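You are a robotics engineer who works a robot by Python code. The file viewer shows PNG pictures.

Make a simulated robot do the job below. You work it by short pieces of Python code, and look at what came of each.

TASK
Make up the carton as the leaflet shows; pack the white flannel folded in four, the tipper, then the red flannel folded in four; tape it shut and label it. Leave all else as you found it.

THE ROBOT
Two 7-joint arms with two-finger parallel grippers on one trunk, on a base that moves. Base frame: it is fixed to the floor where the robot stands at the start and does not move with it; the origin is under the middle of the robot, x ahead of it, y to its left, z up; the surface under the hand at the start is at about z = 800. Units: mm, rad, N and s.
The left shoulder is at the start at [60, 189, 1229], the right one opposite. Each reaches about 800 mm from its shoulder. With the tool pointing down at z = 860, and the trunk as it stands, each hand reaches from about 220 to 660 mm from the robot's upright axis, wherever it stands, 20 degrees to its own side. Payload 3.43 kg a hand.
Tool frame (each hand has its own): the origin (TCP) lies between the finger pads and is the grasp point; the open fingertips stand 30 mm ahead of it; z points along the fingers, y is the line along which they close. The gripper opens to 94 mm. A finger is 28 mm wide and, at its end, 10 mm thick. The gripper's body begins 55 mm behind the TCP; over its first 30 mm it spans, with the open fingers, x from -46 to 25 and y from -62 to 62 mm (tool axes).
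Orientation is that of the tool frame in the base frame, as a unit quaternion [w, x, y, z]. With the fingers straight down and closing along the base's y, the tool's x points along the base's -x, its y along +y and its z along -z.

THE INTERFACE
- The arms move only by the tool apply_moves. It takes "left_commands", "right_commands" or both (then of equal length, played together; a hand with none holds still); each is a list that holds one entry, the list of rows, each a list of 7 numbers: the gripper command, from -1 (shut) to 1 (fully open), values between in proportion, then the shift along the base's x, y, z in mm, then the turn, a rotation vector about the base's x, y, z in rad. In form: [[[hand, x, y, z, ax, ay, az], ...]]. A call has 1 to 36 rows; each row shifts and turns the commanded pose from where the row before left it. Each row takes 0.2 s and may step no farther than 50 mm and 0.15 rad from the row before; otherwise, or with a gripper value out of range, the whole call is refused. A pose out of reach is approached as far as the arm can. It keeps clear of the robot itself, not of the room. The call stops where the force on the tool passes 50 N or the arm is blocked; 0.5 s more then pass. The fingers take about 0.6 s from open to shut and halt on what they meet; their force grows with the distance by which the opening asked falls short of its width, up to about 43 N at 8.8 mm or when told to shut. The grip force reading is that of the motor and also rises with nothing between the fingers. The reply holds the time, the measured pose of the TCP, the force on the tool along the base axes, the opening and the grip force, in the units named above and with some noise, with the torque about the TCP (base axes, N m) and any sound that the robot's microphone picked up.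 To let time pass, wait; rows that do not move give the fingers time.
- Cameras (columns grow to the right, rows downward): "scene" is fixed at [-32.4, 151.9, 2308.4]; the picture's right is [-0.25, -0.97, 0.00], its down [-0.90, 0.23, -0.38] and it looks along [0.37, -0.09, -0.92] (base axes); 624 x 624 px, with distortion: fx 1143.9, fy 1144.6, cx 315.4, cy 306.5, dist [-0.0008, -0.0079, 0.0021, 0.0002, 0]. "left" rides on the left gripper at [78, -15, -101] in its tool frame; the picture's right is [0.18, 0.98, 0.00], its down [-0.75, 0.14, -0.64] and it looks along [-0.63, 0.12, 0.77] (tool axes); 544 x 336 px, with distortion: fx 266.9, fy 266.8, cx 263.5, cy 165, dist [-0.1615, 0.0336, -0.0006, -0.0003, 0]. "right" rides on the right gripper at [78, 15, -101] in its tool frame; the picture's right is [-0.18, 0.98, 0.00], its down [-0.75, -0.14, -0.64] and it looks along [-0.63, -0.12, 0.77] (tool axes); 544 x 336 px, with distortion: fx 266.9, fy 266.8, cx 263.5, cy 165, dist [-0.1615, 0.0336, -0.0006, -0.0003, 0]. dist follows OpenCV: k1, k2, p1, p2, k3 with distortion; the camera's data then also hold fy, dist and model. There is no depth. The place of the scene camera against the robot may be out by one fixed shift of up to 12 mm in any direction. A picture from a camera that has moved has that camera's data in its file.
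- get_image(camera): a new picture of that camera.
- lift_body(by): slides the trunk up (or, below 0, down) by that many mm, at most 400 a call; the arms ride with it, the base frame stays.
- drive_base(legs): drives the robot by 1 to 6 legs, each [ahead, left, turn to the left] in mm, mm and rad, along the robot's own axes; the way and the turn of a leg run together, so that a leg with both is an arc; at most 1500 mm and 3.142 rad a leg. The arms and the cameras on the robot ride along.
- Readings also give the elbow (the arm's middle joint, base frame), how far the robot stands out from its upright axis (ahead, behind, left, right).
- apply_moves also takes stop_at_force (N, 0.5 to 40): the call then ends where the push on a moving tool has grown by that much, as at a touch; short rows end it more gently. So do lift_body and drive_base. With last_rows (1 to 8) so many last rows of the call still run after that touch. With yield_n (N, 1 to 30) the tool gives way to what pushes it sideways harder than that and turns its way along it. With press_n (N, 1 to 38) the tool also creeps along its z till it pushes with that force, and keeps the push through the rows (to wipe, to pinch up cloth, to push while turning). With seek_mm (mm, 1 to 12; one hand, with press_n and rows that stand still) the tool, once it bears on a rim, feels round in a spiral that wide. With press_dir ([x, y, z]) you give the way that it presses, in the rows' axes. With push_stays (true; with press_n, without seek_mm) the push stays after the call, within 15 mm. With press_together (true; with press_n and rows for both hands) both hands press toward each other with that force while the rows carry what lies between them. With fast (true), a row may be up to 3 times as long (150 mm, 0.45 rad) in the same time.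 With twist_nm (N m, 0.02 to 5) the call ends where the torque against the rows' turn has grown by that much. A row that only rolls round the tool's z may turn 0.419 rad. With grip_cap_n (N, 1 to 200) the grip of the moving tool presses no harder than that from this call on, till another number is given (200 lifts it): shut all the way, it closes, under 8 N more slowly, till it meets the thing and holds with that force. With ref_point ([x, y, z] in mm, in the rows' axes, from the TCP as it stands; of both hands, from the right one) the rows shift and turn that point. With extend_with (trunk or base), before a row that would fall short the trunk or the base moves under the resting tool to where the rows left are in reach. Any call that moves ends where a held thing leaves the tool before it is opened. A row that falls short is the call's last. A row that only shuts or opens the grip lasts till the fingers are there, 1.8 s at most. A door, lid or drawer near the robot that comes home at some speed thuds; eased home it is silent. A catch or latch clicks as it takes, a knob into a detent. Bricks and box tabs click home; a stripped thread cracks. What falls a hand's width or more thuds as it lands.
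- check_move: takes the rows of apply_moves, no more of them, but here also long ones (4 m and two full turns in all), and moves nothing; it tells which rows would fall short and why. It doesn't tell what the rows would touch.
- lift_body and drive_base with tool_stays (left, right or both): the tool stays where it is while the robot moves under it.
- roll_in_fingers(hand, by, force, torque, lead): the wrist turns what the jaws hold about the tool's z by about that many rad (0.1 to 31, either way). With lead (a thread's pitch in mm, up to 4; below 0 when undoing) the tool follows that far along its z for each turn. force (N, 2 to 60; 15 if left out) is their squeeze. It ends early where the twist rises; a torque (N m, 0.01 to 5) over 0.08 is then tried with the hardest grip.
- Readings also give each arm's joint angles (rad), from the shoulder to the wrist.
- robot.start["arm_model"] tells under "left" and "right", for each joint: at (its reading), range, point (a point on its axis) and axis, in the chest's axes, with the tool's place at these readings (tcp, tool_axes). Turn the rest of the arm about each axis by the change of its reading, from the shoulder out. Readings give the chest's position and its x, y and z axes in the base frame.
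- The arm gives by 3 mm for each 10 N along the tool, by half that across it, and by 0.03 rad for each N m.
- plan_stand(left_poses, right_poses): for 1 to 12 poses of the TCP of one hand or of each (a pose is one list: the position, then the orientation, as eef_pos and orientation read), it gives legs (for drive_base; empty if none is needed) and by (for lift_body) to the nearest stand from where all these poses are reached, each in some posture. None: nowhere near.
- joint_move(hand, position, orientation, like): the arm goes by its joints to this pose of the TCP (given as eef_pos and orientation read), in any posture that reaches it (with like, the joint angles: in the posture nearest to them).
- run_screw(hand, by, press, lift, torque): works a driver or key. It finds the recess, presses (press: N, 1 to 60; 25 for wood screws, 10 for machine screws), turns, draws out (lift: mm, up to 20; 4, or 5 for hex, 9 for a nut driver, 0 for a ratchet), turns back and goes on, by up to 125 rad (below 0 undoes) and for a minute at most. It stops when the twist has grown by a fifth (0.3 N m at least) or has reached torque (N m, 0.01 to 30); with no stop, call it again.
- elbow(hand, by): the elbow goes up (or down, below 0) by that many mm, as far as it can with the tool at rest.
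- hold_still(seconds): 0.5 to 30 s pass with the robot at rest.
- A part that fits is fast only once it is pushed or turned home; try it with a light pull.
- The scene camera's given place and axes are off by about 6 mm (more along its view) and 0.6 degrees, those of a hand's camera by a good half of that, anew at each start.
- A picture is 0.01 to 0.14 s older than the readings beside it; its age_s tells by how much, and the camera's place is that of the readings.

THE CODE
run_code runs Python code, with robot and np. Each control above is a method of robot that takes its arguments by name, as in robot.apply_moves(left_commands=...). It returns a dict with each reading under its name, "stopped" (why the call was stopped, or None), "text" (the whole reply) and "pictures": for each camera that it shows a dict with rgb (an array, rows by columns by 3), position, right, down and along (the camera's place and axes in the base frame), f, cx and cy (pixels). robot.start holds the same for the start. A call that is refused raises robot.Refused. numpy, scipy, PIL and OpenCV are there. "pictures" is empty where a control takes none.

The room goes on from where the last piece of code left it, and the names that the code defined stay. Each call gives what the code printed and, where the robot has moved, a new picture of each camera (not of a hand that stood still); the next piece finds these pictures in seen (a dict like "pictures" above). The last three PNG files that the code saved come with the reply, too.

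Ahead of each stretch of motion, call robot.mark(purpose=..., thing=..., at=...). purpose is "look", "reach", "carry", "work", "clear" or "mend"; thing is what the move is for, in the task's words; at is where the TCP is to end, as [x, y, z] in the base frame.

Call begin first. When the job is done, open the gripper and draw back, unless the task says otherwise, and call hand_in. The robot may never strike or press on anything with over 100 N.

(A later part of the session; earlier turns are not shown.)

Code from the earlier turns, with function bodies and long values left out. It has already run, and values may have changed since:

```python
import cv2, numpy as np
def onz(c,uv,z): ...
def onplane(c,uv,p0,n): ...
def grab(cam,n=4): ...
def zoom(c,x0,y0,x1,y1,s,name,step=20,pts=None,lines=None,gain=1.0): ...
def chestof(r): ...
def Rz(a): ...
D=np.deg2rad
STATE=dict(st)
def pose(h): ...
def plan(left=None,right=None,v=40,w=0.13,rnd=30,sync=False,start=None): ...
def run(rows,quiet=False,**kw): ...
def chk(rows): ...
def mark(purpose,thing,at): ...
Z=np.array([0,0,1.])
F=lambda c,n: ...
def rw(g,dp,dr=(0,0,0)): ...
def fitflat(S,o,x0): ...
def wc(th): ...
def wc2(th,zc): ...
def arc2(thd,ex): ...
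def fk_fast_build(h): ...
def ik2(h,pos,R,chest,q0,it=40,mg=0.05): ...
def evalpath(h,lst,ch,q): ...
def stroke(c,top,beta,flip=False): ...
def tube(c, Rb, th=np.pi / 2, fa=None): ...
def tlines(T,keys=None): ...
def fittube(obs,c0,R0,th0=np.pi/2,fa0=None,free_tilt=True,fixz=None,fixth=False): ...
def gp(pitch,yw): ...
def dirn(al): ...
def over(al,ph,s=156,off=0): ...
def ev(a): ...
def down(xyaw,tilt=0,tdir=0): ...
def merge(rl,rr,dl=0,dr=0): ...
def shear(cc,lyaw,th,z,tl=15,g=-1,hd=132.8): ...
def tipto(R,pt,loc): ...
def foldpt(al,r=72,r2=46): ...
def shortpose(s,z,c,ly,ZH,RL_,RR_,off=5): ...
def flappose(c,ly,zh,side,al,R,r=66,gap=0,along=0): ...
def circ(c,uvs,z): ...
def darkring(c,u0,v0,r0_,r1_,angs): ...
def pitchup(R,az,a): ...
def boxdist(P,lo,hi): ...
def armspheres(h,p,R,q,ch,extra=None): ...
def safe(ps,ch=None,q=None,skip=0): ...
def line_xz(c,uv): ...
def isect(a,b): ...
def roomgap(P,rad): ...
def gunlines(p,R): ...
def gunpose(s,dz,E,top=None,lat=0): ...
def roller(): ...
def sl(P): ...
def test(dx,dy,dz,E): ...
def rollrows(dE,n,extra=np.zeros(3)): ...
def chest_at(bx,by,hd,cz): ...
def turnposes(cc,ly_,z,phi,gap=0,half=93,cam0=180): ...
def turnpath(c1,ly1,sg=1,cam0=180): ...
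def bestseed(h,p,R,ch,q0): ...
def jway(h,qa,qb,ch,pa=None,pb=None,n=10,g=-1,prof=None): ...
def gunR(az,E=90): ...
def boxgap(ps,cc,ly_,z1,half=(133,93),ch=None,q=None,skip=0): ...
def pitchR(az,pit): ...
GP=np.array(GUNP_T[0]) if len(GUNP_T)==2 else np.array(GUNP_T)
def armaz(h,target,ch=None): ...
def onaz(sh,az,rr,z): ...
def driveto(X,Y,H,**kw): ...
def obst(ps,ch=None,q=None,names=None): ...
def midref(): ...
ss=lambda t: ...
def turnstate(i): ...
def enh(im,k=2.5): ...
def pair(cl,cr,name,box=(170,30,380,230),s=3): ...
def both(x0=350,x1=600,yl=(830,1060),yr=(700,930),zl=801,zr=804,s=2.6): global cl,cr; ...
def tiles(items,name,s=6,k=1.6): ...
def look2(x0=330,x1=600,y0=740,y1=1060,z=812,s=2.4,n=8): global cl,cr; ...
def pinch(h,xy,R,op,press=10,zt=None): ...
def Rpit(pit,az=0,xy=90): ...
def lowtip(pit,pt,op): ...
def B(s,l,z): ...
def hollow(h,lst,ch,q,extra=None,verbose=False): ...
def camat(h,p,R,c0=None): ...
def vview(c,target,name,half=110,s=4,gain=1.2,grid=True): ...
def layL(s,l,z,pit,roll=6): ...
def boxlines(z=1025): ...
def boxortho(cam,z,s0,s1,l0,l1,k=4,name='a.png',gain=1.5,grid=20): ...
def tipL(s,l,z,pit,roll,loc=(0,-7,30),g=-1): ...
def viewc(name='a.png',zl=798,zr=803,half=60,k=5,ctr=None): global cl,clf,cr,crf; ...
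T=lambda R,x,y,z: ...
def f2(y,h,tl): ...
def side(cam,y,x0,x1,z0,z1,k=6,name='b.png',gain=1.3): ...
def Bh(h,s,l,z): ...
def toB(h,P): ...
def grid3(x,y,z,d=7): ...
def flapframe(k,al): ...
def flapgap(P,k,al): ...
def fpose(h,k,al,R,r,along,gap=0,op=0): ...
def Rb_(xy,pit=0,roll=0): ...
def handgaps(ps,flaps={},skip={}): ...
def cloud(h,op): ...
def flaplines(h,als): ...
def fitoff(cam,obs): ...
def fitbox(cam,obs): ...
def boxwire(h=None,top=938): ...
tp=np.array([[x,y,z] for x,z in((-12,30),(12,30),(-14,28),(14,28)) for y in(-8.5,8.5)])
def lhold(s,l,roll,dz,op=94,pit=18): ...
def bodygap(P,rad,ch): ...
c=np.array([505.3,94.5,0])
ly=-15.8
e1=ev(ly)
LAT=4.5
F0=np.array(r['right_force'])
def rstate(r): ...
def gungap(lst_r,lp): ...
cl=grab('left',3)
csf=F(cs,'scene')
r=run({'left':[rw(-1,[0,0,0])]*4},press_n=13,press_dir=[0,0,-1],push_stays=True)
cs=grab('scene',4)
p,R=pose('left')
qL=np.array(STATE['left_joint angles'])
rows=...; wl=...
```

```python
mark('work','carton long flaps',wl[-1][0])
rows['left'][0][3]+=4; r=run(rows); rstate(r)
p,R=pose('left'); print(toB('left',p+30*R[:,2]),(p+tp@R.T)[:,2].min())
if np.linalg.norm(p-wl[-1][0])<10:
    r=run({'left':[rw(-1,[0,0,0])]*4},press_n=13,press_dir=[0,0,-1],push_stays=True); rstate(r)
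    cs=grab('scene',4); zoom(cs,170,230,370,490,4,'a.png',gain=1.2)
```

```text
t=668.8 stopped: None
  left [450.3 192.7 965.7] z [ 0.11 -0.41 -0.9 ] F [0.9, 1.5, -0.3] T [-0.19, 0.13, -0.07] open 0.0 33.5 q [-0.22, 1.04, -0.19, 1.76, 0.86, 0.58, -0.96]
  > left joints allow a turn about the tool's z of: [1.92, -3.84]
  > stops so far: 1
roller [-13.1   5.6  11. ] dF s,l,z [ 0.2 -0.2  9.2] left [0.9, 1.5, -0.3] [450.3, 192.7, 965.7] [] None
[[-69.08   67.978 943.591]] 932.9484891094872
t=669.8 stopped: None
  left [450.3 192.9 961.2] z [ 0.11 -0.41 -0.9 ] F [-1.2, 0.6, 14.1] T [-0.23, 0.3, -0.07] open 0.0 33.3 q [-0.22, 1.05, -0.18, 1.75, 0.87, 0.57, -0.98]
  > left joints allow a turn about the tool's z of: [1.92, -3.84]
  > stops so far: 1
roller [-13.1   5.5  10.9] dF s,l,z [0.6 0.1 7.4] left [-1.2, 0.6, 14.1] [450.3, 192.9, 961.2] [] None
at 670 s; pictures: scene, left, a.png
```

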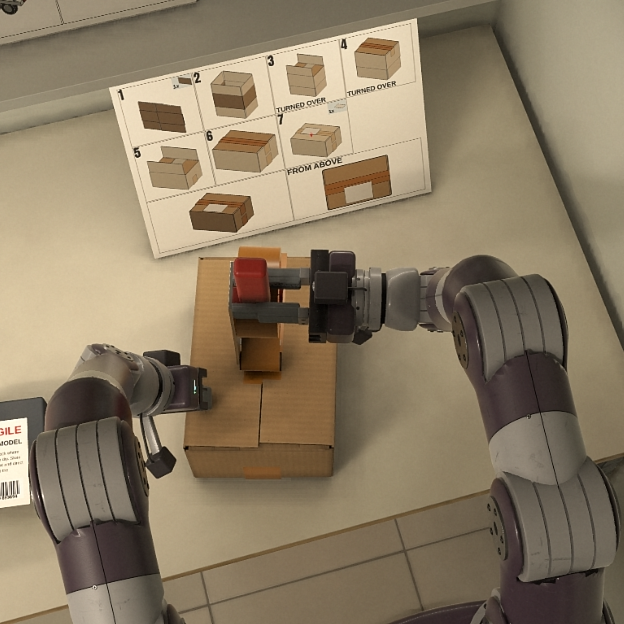

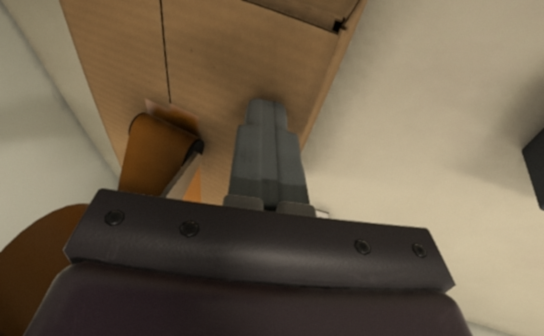

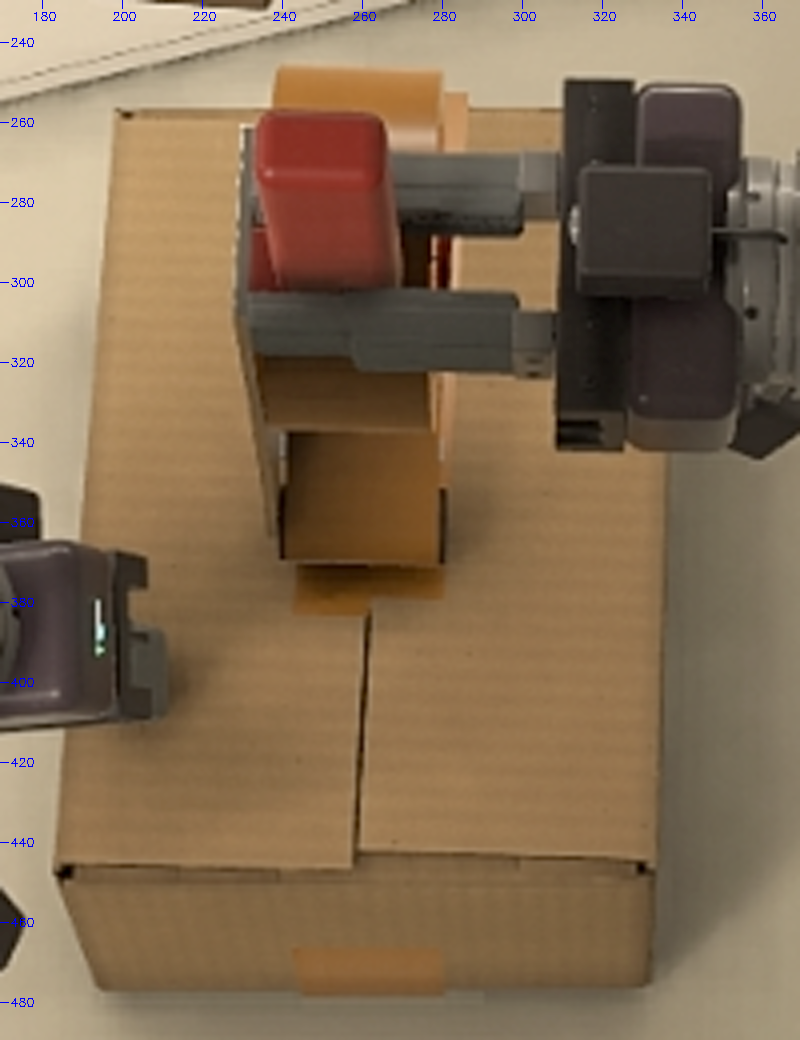

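```python
mark('work','tape',gunpose(-133,-58,40,lat=LAT)[0])
def Enow(): 
    h=-pose('right')[1][:,0]; return np.degrees(np.arctan2(h[2],-h@e1))
rr,_,_=rollrows(-20,6,-e1*48+[0,0,-0.6]); ck=chk({'right':rr})
if 'short' not in ck['text']: r=run({'right':rr},quiet=True); rstate(r); print(Enow(),np.round(r['right_joint angles'],2))
```

```text
6 rows: every row is in reach
roller [-59.3   6.2  10.6] dF s,l,z [0.1 0.4 5.7] left [-1.6, 0.5, 13.9] [450.4, 192.9, 961.2] ['heard: rip'] None
61.0681113165184 [ 0.17  0.28  0.89  1.84 -1.25 -1.54 -0.39]
at 671 s; pictures: scene, right
```

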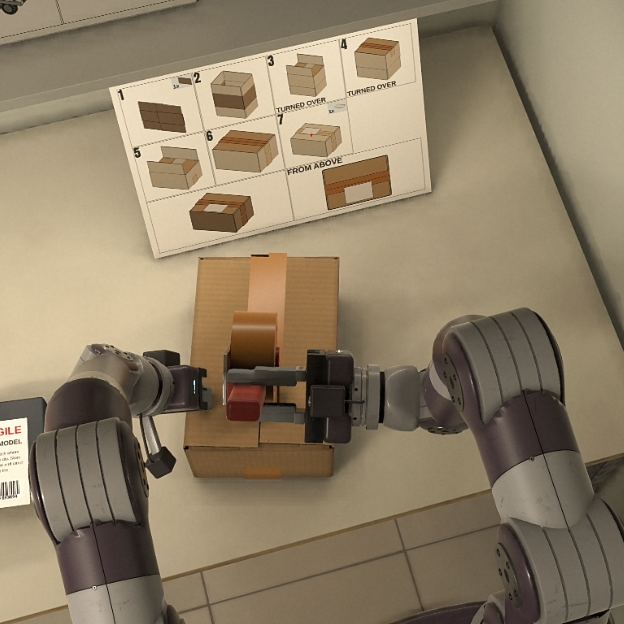

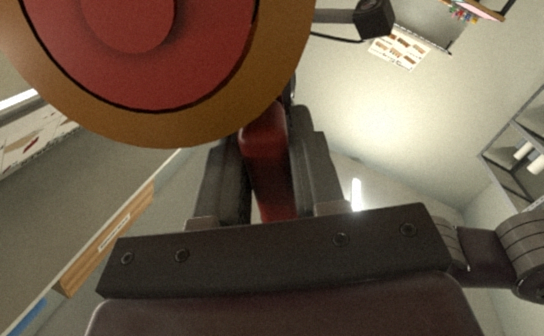

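```python
rr,_,_=rollrows(-21,6,-e1*50+[0,0,-0.8]); ck=chk({'right':rr})
if 'short' not in ck['text']: r=run({'right':rr},quiet=True); rstate(r); print(Enow(),np.round(r['right_joint angles'],2))
cl=grab('left',3); clf=F(cl,'left'); zoom(clf,60,0,400,200,3,'b.png',gain=1.2,lines=gunlines(*pose('right'))[:48]+boxwire('left'))
cs=grab('scene',4); csf=F(cs,'scene'); zoom(csf,190,340,370,540,5,'a.png',gain=1.2,lines=gunlines(*pose('right')))
```

```text
6 rows: every row is in reach
roller [-108.6    5.3    9.9] dF s,l,z [ 0.3 -0.3  5.4] left [-1.4, 0.2, 13.1] [450.4, 192.9, 961.2] ['heard: rip'] None
39.92694244468684 [-0.04  0.18  1.19  1.97 -1.06 -1.67 -1.05]
at 673 s; pictures: scene, right, b.png, a.png
```

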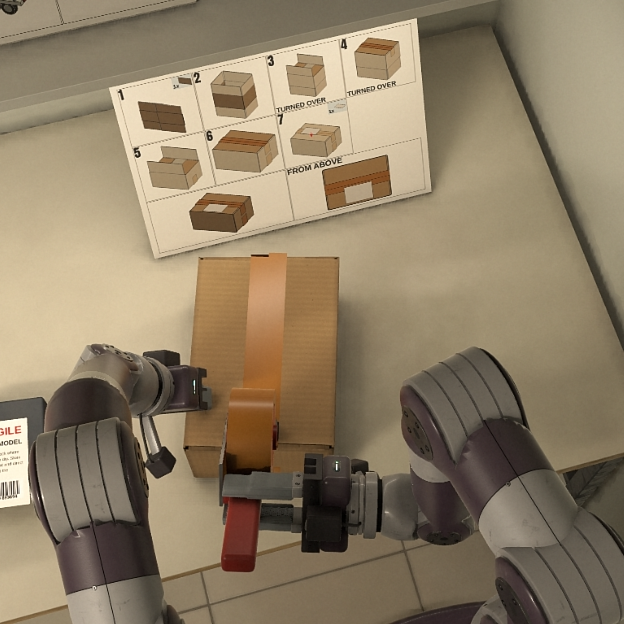

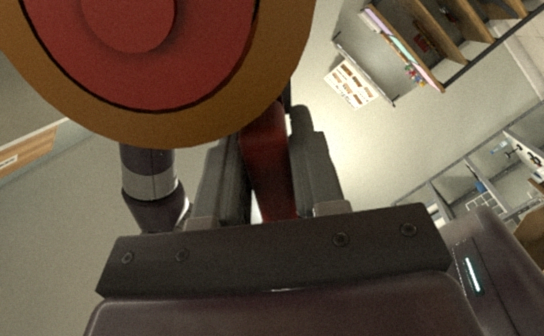

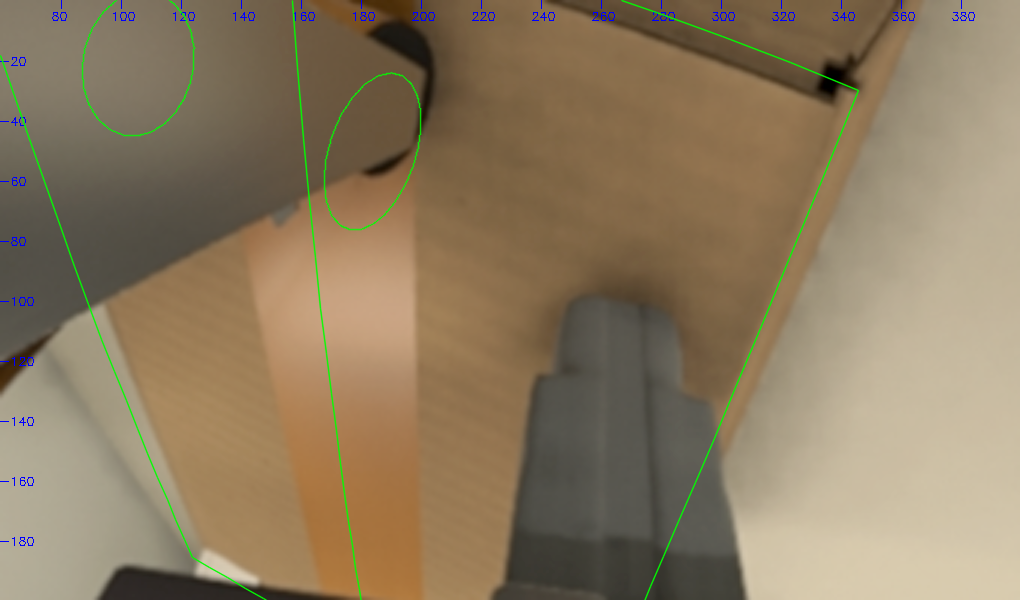

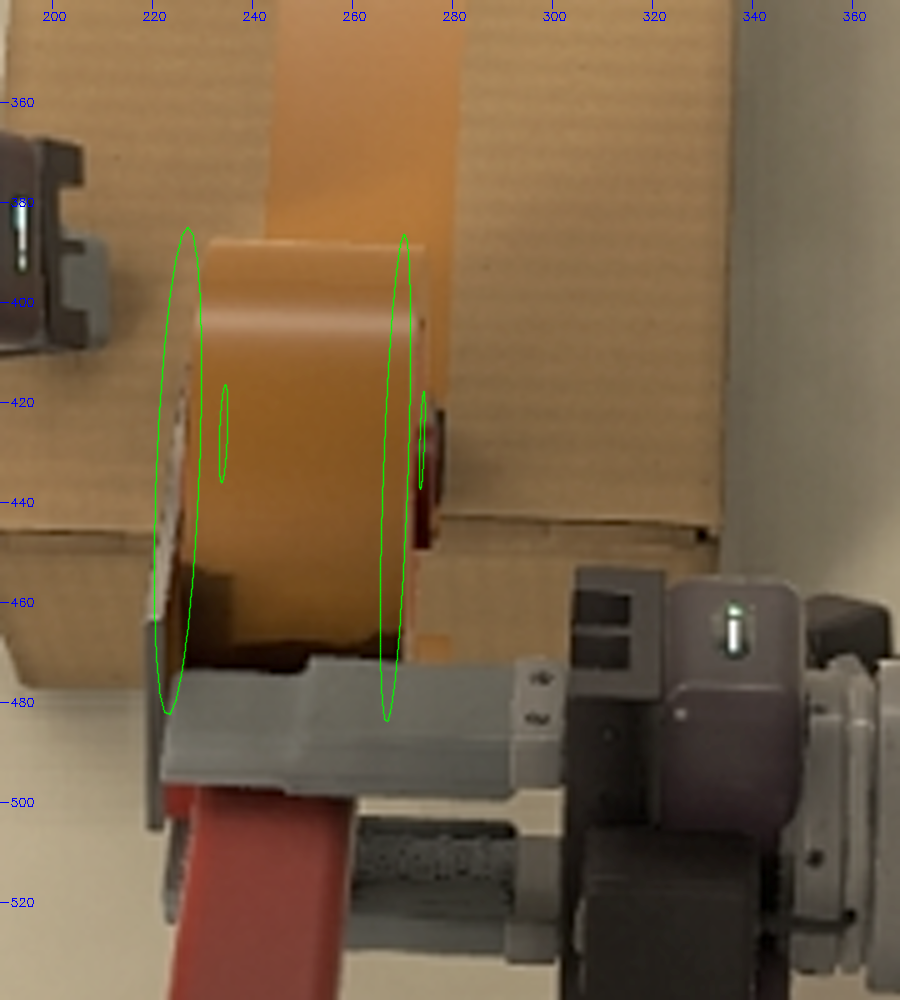

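```python
seq=[(-6,0),(-6,0),(-4,-0.3),(-4,-1),(-3.5,-1.8),(-2.5,-2.8),(-1.3,-3.6),(-0.4,-4),(0,-4)]
rr=[rw(-1,e1*a+Z*b) for a,b in seq]; ck=chk({'right':rr})
if 'short' not in ck['text']: r=run({'right':rr},quiet=True); rstate(r)
cs=grab('scene',4); zoom(cs,190,380,370,540,5,'a.png',gain=1.2)
```

```text
9 rows: every row is in reach
roller [-141.5    5.1  -12. ] dF s,l,z [-1.7 -0.1  0.1] left [-1.0, 0.0, 13.3] [450.4, 192.9, 961.2] [] None
at 675 s; pictures: scene, right, a.png
```

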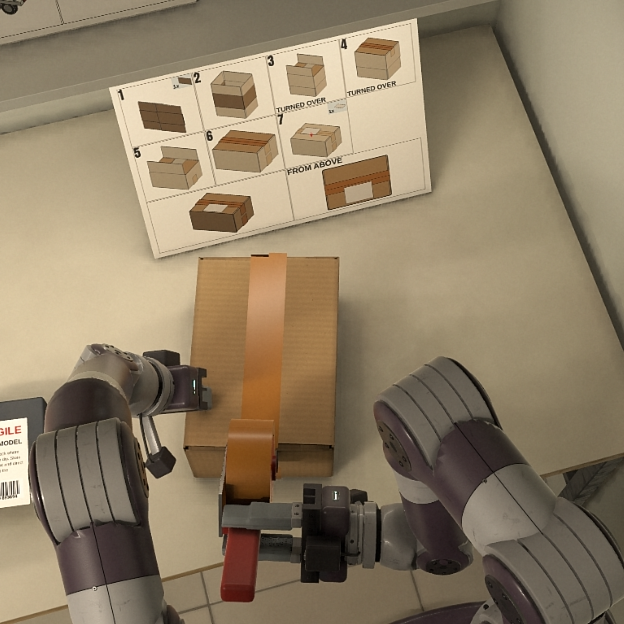

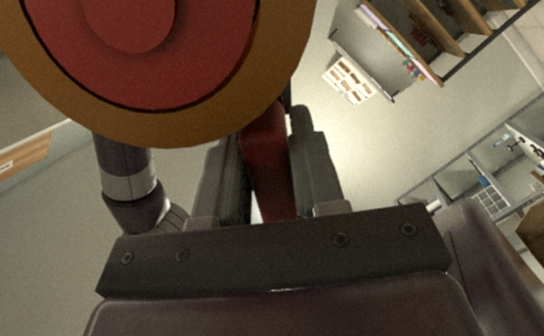

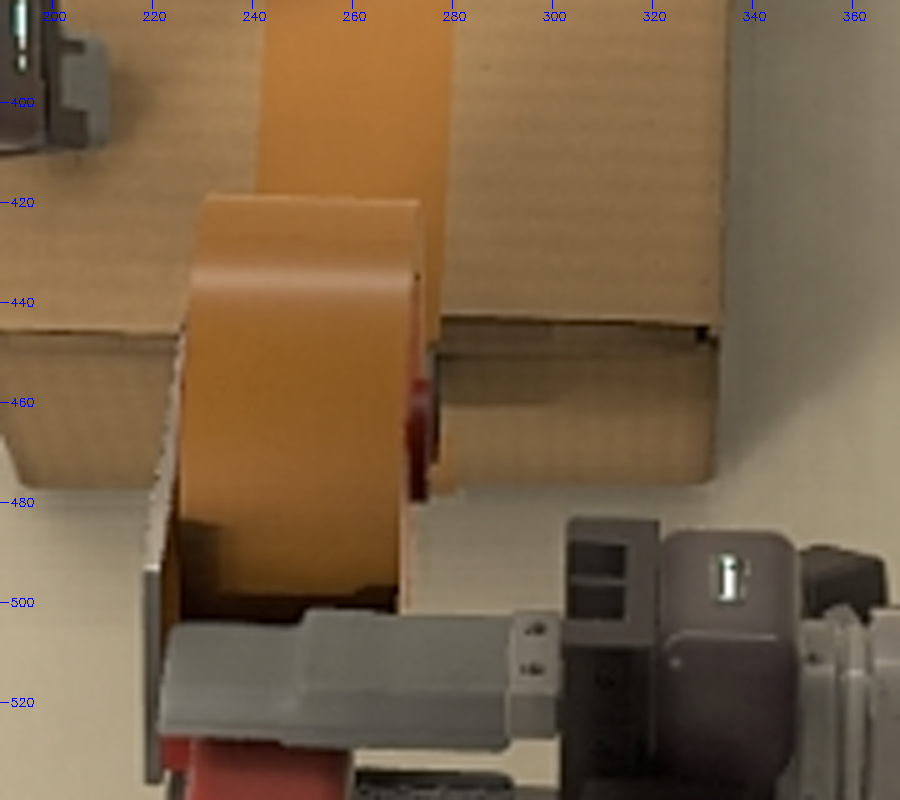

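```python
rr=[rw(-1,e1*1.5),rw(-1,e1*1.5-Z*3)]+[rw(-1,-Z*x) for x in(6,8,8,8,8,5)]; ck=chk({'right':rr})
rc,_,_=rollrows(26,9); 
if 'short' not in ck['text']: r=run({'right':rr},quiet=True); rstate(r); print(np.round(r['right_joint angles'],2))
rc,pe,Re=rollrows(26,9); print(gungap([(pe,Re)],(*pose('left'),-1))); chk({'right':rc});
```

```text
8 rows: every row is in reach
roller [-140.2    5.4  -58.5] dF s,l,z [-3.4  0.2  0. ] left [-1.0, -0.2, 13.3] [450.4, 193.0, 961.2] [] None
[-0.12  0.43  1.31  1.78 -1.   -1.78 -1.15]
[21]
9 rows: every row is in reach
at 677 s; pictures: scene, right
```

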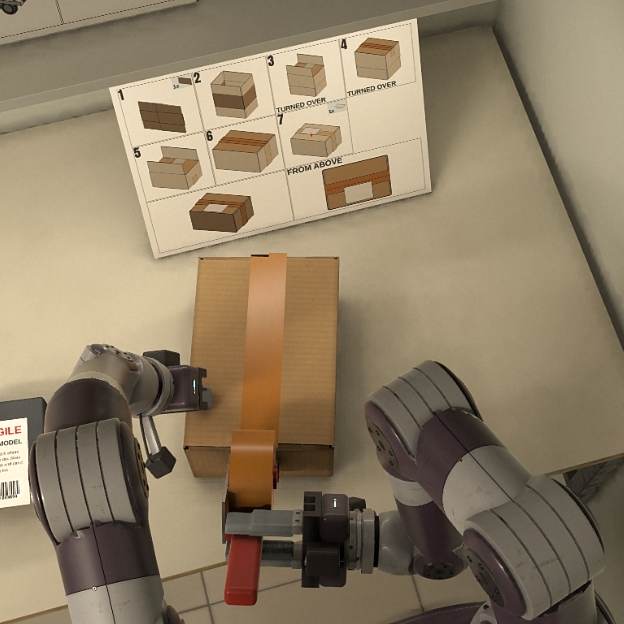

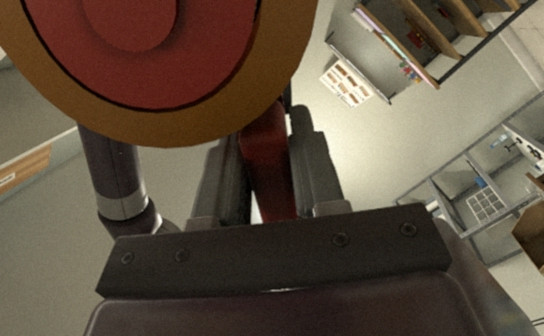

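```python
r=run({'right':rc},quiet=True,stop_at_force=4); rstate(r); print(Enow())
```

```text
roller [-142.6    5.5  -59.8] dF s,l,z [-0.7 -0.3  1. ] left [-0.8, 0.2, 13.5] [450.6, 193.0, 961.2] ['heard: snap, rip, snap'] stopped in row 6 (right hand): the force on the tool changed by as much as was asked; the commanded pose now lies on the row's line, as far along as the tool got
55.36468554452947
at 680 s; pictures: scene, right
```

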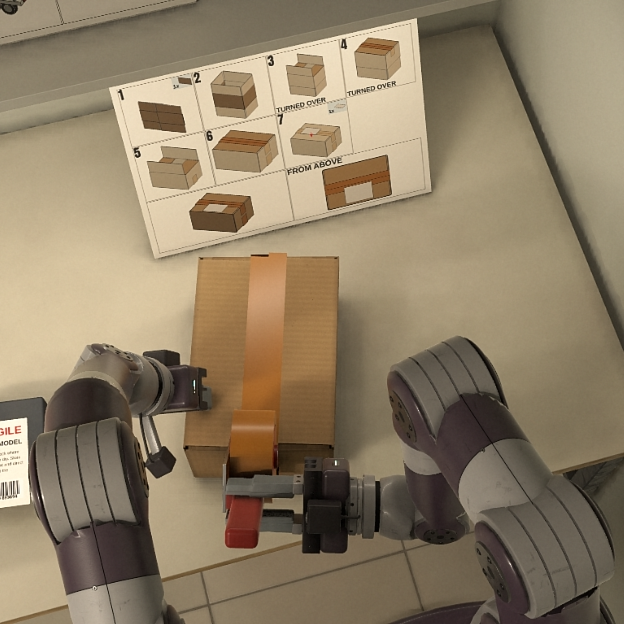

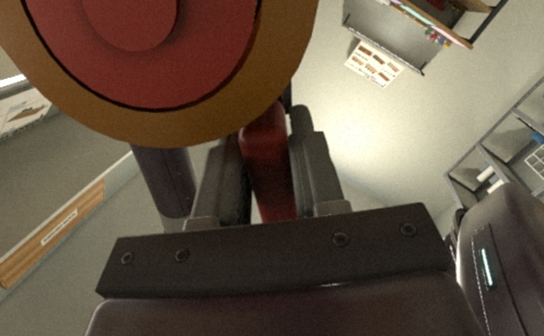

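```python
mark('carry','tape gun',GP)
r=run({'right':[rw(-1,-e1*x) for x in(5,9,10,6)]},quiet=True); rstate(r)
wp=[(pose('right')[0]+[-5,-25,50],gunR(ly+90,64),-1),((350,20,1165),gunR(55,82),-1),((470,-130,1150),gunR(15,90),-1),((563,-208,1119),gunR(-13.5,90),-1)]
rows,ps=plan(right=wp,v=36,w=0.13,rnd=35); safe(ps); boxgap(ps,c,ly,940); print(gungap(ps['right'],(*pose('left'),-1))); ck=chk(rows)
cl=grab('left',3); zoom(cl,0,0,400,200,3,'b.png',gain=1.2)
```

```text
roller [-171.6    5.5  -61.2] dF s,l,z [ 0.1  0.  -0.1] left [-1.4, 0.0, 13.6] [450.6, 193.0, 961.1] [] None
gaps {('right', 'table'): (78, 0), ('right', 'shelf'): (93, 16), 'arms': (30, 0)}
box gaps {'right': [23, 34, 31, 19, 9, 13, 21, 26, 36, 48, 63, 78, 91, 103, 117, 131, 139]}
[44, 58, 76, 92, 110, 124, 142, 162, 180, 198, 219, 242, 266, 289, 306, 313, 311]
17 rows: every row is in reach
at 682 s; pictures: scene, right, b.png
```

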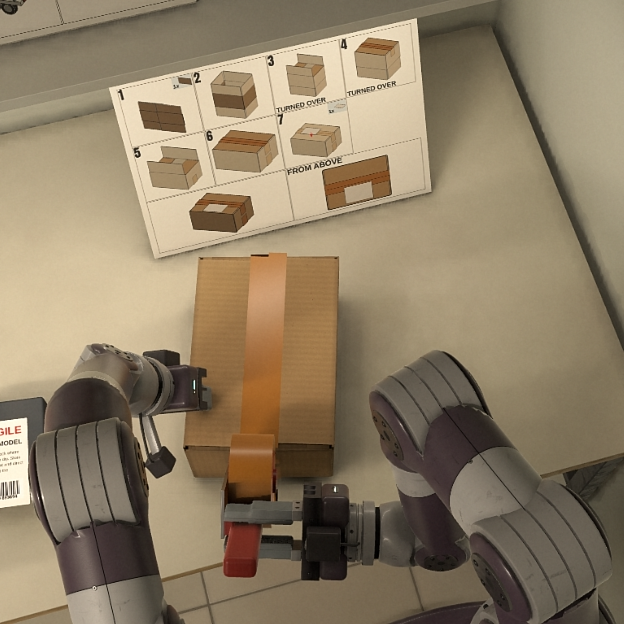

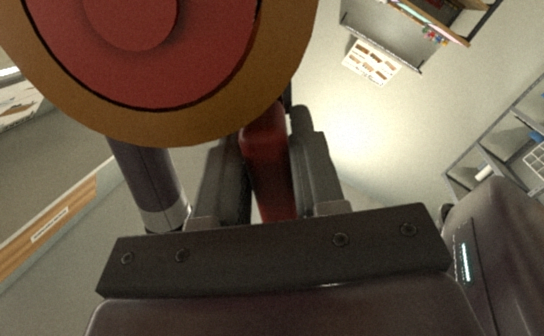

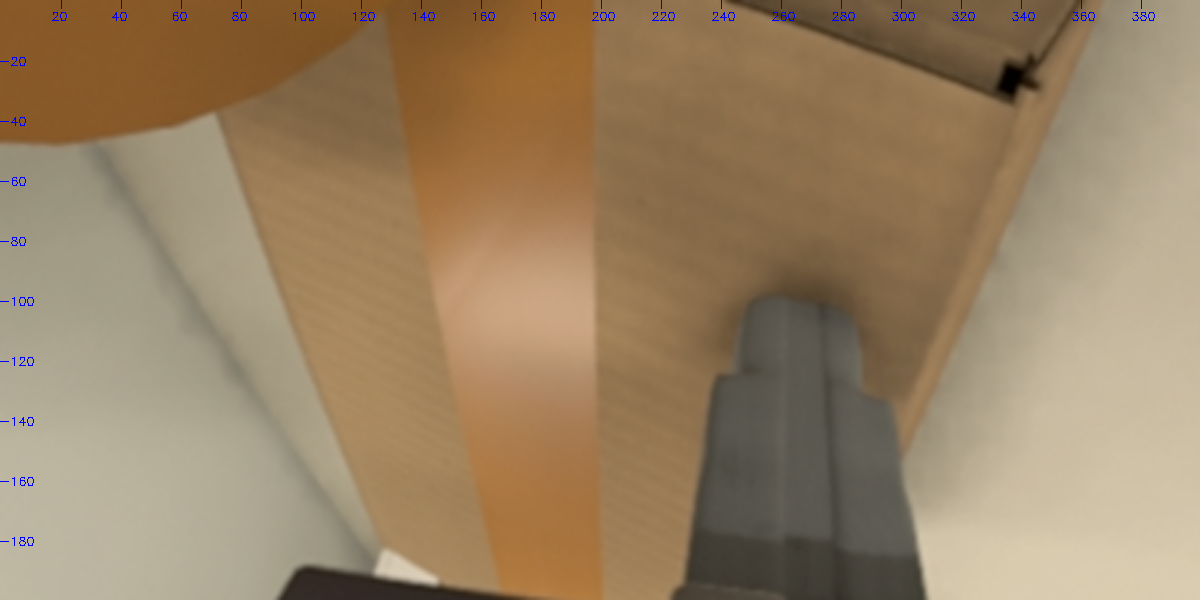

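```python
wp=[(pose('right')[0]+[-8,-20,80],gunR(ly+90,62),-1),((345,20,1175),gunR(55,80),-1),((470,-130,1155),gunR(15,90),-1),((563,-208,1119),gunR(-13.5,90),-1)]
rows,ps=plan(right=wp,v=36,w=0.13,rnd=35); boxgap(ps,c,ly,940)
p,R=pose('left'); rl_,psl=plan(left=[(p+[-3,8,45],R,-1),((400,330,1060),Rb_(165,16,-10),-1)],v=30,w=0.1); rl_['left'][0][3]+=4
rr=merge(rl_['left'],rows['right'],1,0); ck=chk(rr)
if 'short' not in ck['text']: r=run(rr)
cs=grab('scene',8); csf=F(cs,'scene'); zoom(cs,170,235,360,490,4,'a.png',gain=1.2)
```

```text
box gaps {'right': [22, 38, 39, 29, 22, 24, 30, 34, 41, 51, 64, 77, 90, 102, 116, 131, 139]}
17 rows: every row is in reach
t=686.1 stopped: None
  left [ 400.5  329.6 1059.2] z [ 0.22 -0.24 -0.95] F [1.0, 0.8, 0.0] T [-0.1, 0.14, -0.05] open 0.0 33.3 q [0.04, 0.66, -0.17, 2.05, 0.61, 0.52, -1.28]
  right [ 563.1 -208.2 1118.8] z [ 0.97 -0.24 -0.  ] F [0.1, -0.2, -2.7] T [0.13, 0.21, 0.01] open 26.2 43.2 q [0.45, 0.47, 0.69, 1.81, -0.0, -1.4, 0.0]
  > left joints allow a turn about the tool's z of: [1.745, -4.189]
  > right joints allow a turn about the tool's z of: [2.967, -2.967]
  > stops so far: 1
at 686 s; pictures: scene, right, left, a.png
```

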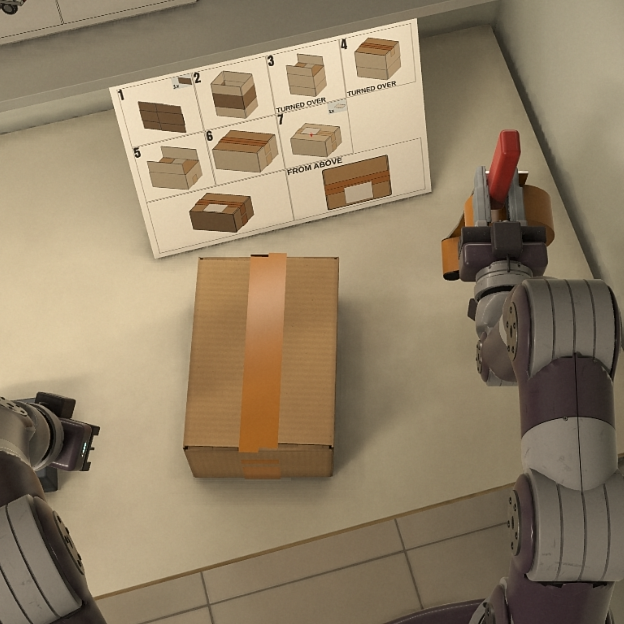

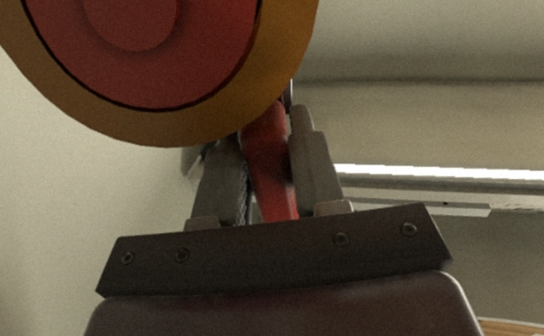

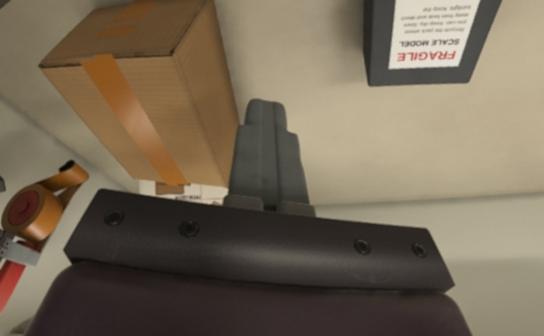

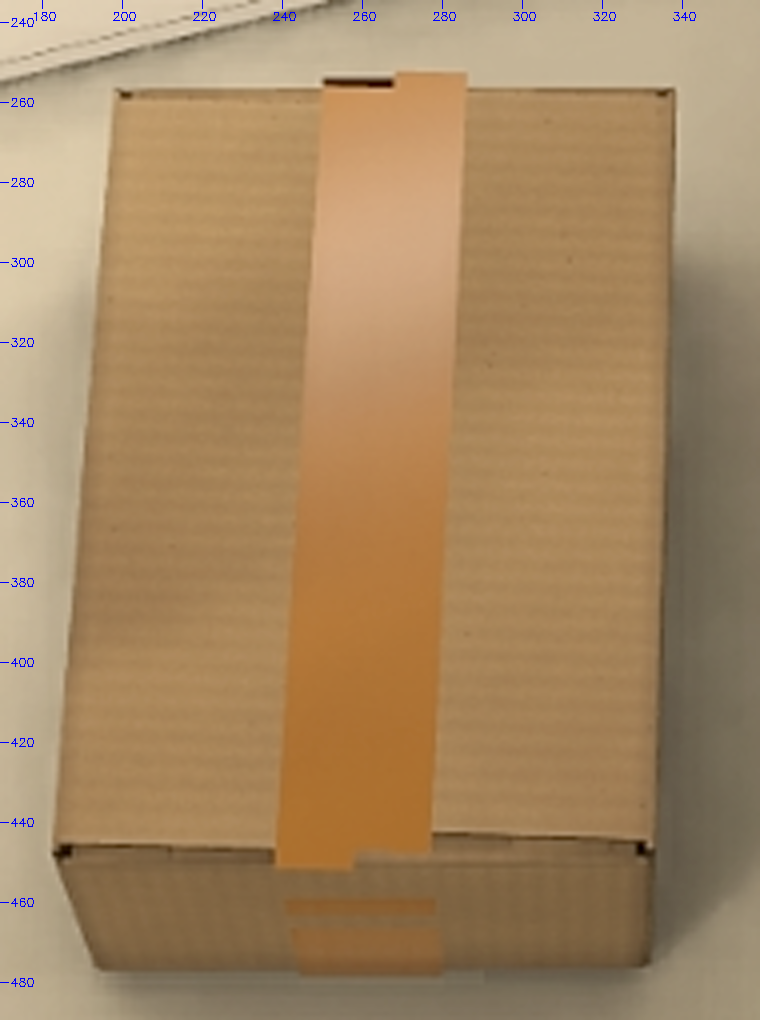

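```python
cl=grab('left',8); zoom(cl,30,0,250,130,5,'b.png',gain=1.3); zoom(cs,225,435,300,485,12,'a.png',gain=1.3,step=10)
for v in(450,459,463,466.5,477): print(v,onplane(csf,(262,v),B(-130,0,900),e1).round(0) if 'onplane' in globals() else '')
```

```text
450 [379. 126. 923.]
459 [380. 128. 882.]
463 [380. 129. 863.]
466.5 [380. 129. 846.]
477 [381. 132. 792.]
at 686 s; pictures: b.png, a.png
```

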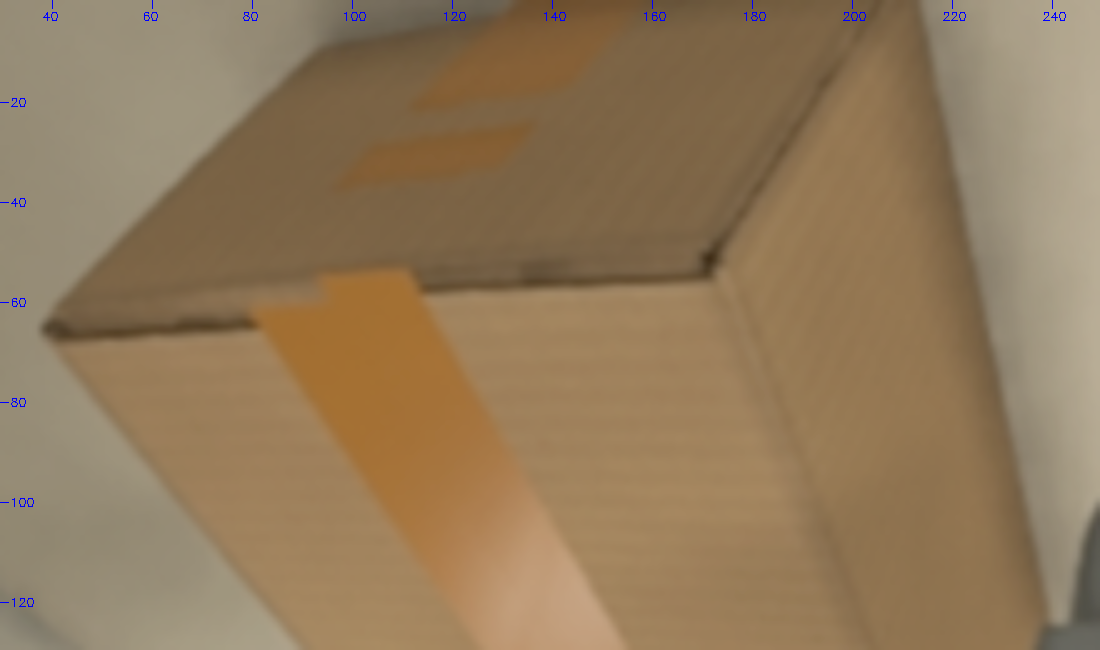

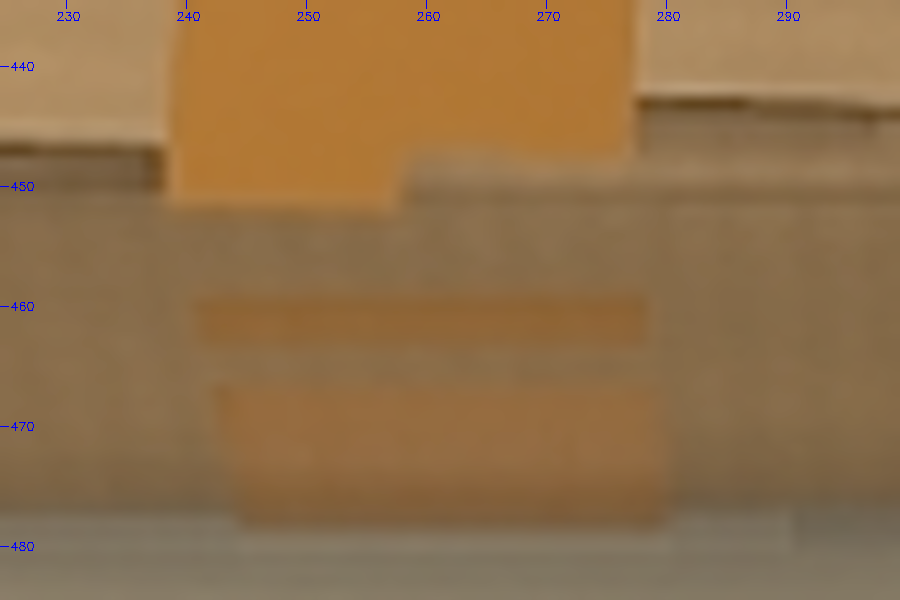

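```python
LAT=5
rest=[gunpose(s,dz,E,lat=LAT) for s,dz,E in[(-88,45,42),(-88,12,40),(-115,12,40),(-138,-5,40),(-138,-58,40),(-140,-58,57),(-170,-55,57)]]
for s_,l_,pit,roll in[(-30,45,13,-20),(-20,40,13,-20),(-40,52,13,-22),(-10,35,13,-18)]:
    lp=lhold(s_,l_,roll,0,0,pit); print((s_,l_,pit,roll),gungap(rest,lp)); safe({'right':rest,'left':[lp]*len(rest)})
    q,a,b,_=ik2('left',lp[0],lp[1],chestof(STATE),STATE['left_joint angles']); print(q.round(2),round(a,1))
```

```text
(-30, 45, 13, -20) [10, 12, 18, 19, 25, 21, 20]
gaps {('right', 'table'): (68, 4), 'arms': (-1, 1)}
[-0.31  1.1  -0.19  1.59  0.73  0.59 -0.75] 0.1
(-20, 40, 13, -20) [15, 14, 13, 15, 24, 17, 17]
gaps {('right', 'table'): (68, 4), 'arms': (4, 1)}
[-0.32  1.13 -0.2   1.55  0.7   0.61 -0.7 ] 0.1
(-40, 52, 13, -22) [11, 15, 29, 30, 32, 23, 30]
gaps {('right', 'table'): (68, 4), 'arms': (-5, 0)}
[-0.27  1.09 -0.18  1.62  0.79  0.61 -0.83] 0.0
(-10, 35, 13, -18) [11, 5, 4, 9, 23, 8, 14]
gaps {('right', 'table'): (68, 4), 'arms': (9, 2)}
[-0.35  1.15 -0.21  1.51  0.62  0.6  -0.61] 0.0
at 686 s; pictures: none, as the robot has not moved
```

```python
lp=lhold(-12,54,-22,0,0,10); print(gungap(rest,lp))
mark('mend','tape',gunpose(-138,-58,40,lat=LAT)[0])
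wl=[lhold(-20,70,-20,45,0,12),lhold(-12,54,-22,1,0,10)]
rl_,psl=plan(left=wl,v=28,w=0.1)
wp=[((470,-130,1150),gunR(15,85),-1),((345,10,1160),gunR(55,60),-1),gunpose(-92,45,42,lat=LAT),gunpose(-90,17,40,lat=LAT)]
rows,ps=plan(right=wp,v=36,w=0.13,rnd=25); boxgap(ps,c,ly,940); print(gungap(ps['right'],lp))
rr=merge(rl_['left'],rows['right'],0,0); ck=chk(rr)
if 'short' not in ck['text']:
    r=run(rr); F0=np.array(r['right_force'])
    r=run({'left':[rw(-1,[0,0,0])]*4},press_n=16,press_dir=[0,0,-1],push_stays=True); rstate(r)
```

```text
[35, 33, 33, 36, 49, 36, 41]
box gaps {'right': [132, 121, 110, 101, 92, 83, 74, 64, 54, 45, 34, 29, 29, 30, 17, 3]}
[287, 280, 262, 245, 232, 221, 207, 192, 176, 160, 137, 105, 75, 49, 33, 33]
16 rows: every row is in reach
t=689.7 stopped: None
  left [502.4 163.3 965. ] z [ 0.07 -0.4  -0.91] F [0.8, 1.5, -0.4] T [-0.2, 0.11, -0.06] open 0.0 33.4 q [-0.29, 1.15, -0.18, 1.41, 0.62, 0.75, -0.62]
  right [ 299.7  148.  1100.5] z [0.28 0.96 0.  ] F [-1.1, 2.0, -2.3] T [-0.19, 0.41, -0.25] open 26.2 43.0 q [0.01, 0.15, 1.1, 2.01, -1.09, -1.63, -0.98]
  > left joints allow a turn about the tool's z of: [2.269, -3.491]
  > right joints allow a turn about the tool's z of: [4.189, -2.269]
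  > stops so far: 1
t=690.7 stopped: None
  left [502.4 164.  960.2] z [ 0.07 -0.4  -0.91] F [-1.7, 0.3, 15.3] T [-0.24, 0.37, -0.09] open 0.0 33.4 q [-0.28, 1.17, -0.18, 1.39, 0.62, 0.76, -0.62]
  > left joints allow a turn about the tool's z of: [2.269, -3.491]
  > stops so far: 1
roller [-91.8   4.2  17.6] dF s,l,z [-0.5 -0.4  0. ] left [-1.7, 0.3, 15.3] [502.4, 164.0, 960.2] [] None
at 691 s; pictures: scene, right, left
```

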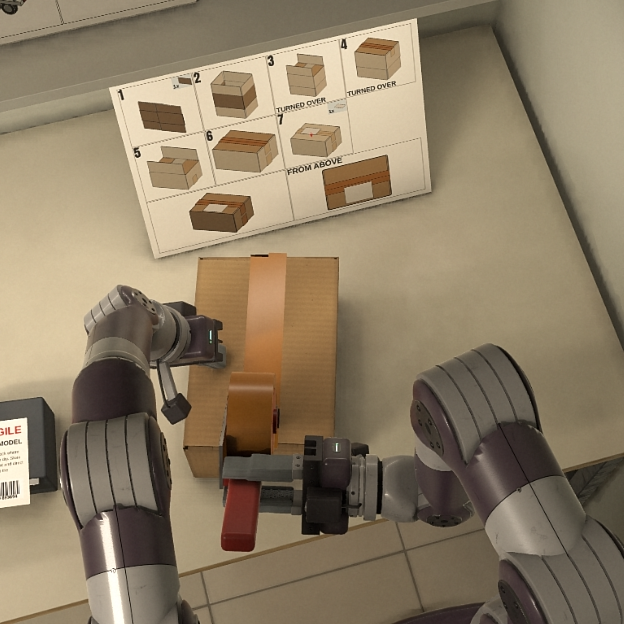

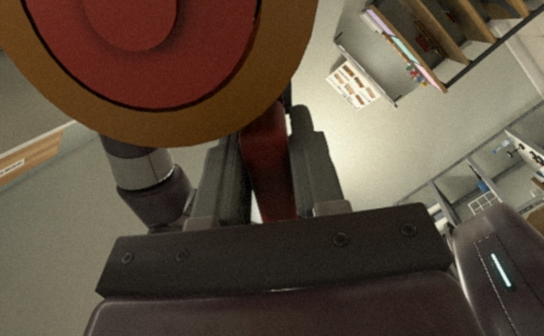

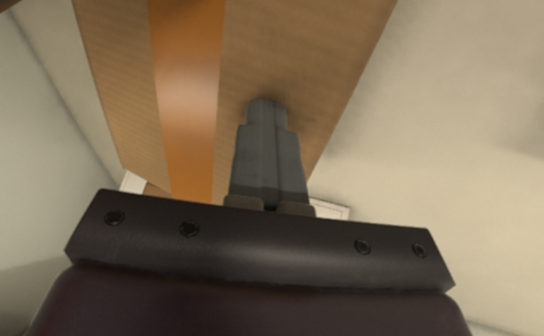

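```python
r=run({'right':[rw(-1,Z*x) for x in(-4,-3,-3,-2.5)]+[rw(-1,-e1*x) for x in(4,8,8,6)]},quiet=True); rstate(r)
if 3<r['right_force'][2]-F0[2]<12:
    seq=[(-6,0),(-5,0),(-4.2,-0.5),(-2.5,-2.5),(0,-4),(1,-4),(0.5,-4),(0,-2)]
    r=run({'right':[rw(-1,e1*a+Z*b) for a,b in seq]},quiet=True); rstate(r)
```

```text
roller [-113.8    4.1   10.5] dF s,l,z [-0.2 -0.6  6.6] left [-1.1, 0.2, 16.2] [502.4, 164.1, 960.1] ['heard: rip'] None
roller [-140.3    4.2  -14.9] dF s,l,z [-6.1 -0.6  0.7] left [0.0, -0.5, 15.8] [502.3, 164.1, 960.1] ['heard: rip'] None
at 695 s; pictures: scene, right
```

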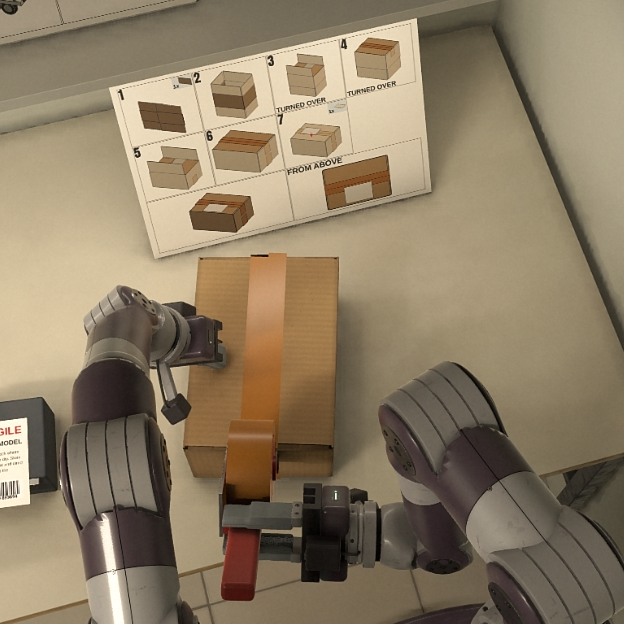

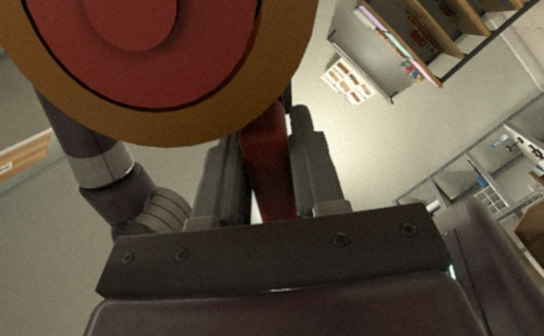

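```python
r=run({'right':[rw(-1,-Z*x+e1*0.15) for x in(4,7,8,8,8,7,3)]},quiet=True); rstate(r)
cs=grab('scene',4); zoom(cs,225,435,300,485,12,'a.png',gain=1.3,step=10)
if (np.array(r['right_force'])-F0)@e1<-4.5:
    rc,pe,Re=rollrows(26,9); r=run({'right':rc},quiet=True,stop_at_force=4); rstate(r); print(Enow())
```

```text
roller [-140.     5.3  -60.3] dF s,l,z [-5.6 -0.3  0.4] left [-0.7, -0.5, 15.6] [502.4, 164.1, 960.1] ['heard: rip'] None
roller [-140.2    4.1  -60.9] dF s,l,z [-0.9 -0.6 -0.1] left [-1.5, 0.1, 16.5] [502.5, 164.1, 960.1] ['heard: snap'] stopped in row 4 (right hand): the force on the tool changed by as much as was asked; the commanded pose now lies on the row's line, as far along as the tool got
49.306513163996584
at 698 s; pictures: scene, right, a.png
```

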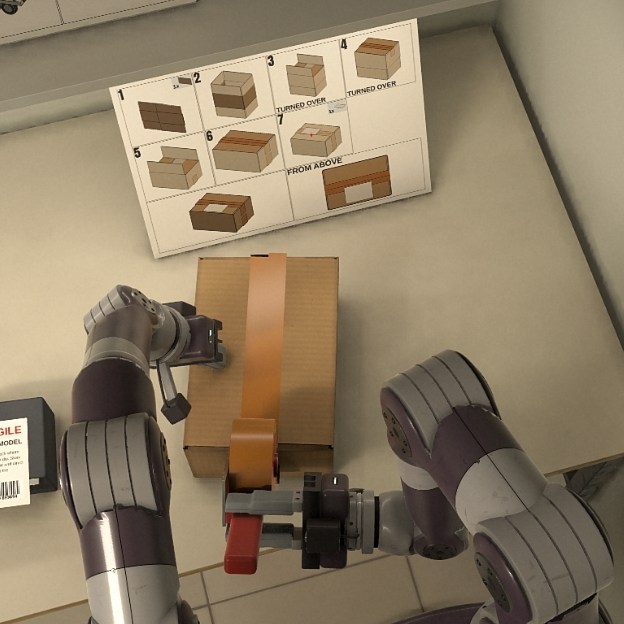

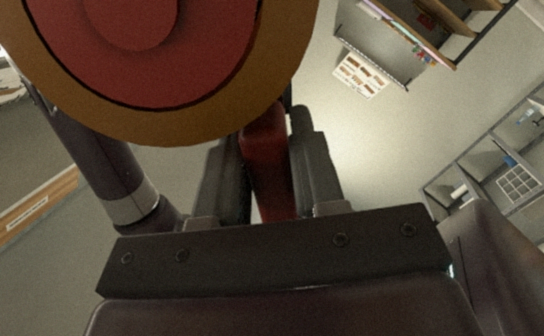

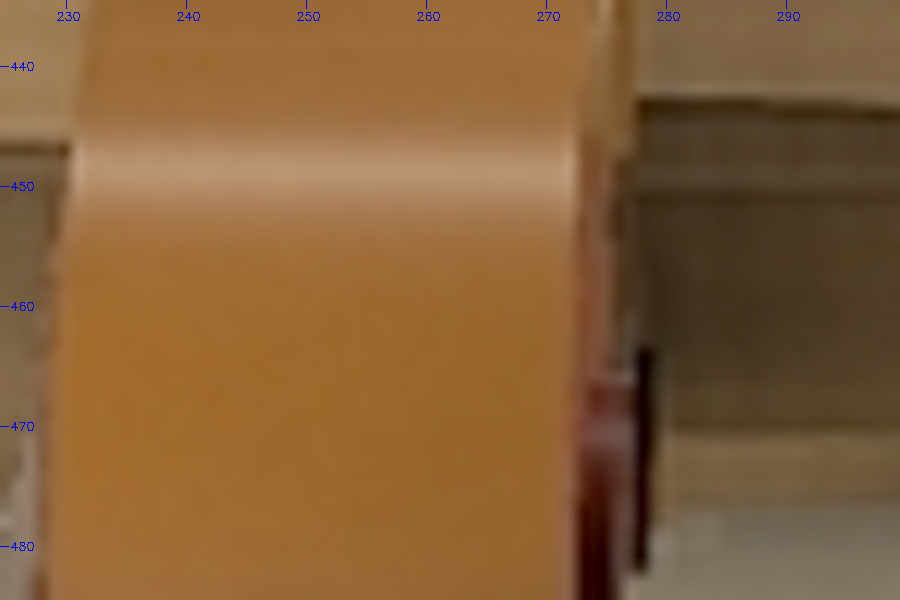

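```python
mark('carry','tape gun',GP)
r=run({'right':[rw(-1,-e1*x) for x in(6,10,11,7)]},quiet=True); rstate(r)
wp=[(pose('right')[0]+[0,-20,85],gunR(ly+90,58),-1),((345,20,1175),gunR(55,78),-1),((470,-130,1155),gunR(15,90),-1),((563,-208,1119),gunR(-13.5,90),-1)]
rows,ps=plan(right=wp,v=36,w=0.13,rnd=35); boxgap(ps,c,ly,940)
p,R=pose('left'); rl_,psl=plan(left=[(p+[-3,10,45],R,-1),((400,330,1060),Rb_(165,16,-10),-1)],v=30,w=0.1); rl_['left'][0][3]+=4
rr=merge(rl_['left'],rows['right'],1,0); ck=chk(rr)
if 'short' not in ck['text'] and abs((np.array(r['right_force'])-F0)@e1)<1.5:
    r=run(rr)
    cs=grab('scene',8); csf=F(cs,'scene'); zoom(cs,170,235,360,490,4,'a.png',gain=1.2); cl=grab('left',6); zoom(cl,30,0,250,130,5,'b.png',gain=1.3)
```

```text
roller [-167.8    5.1  -60.8] dF s,l,z [-0.5 -0.5  0.2] left [-1.7, 0.2, 16.6] [502.5, 164.1, 960.1] [] None
box gaps {'right': [23, 34, 36, 28, 20, 20, 27, 32, 37, 45, 55, 67, 80, 92, 103, 116, 131, 139]}
18 rows: right hand would fall short: row 2, 3 (row 2: the arm would meet the robot's body; short by 29.0 mm and 0.052 rad; another posture of the arm reaches the last pose; with extend_with the robot looks for a place from which the rows are in reach)
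at 700 s; pictures: scene, right
```

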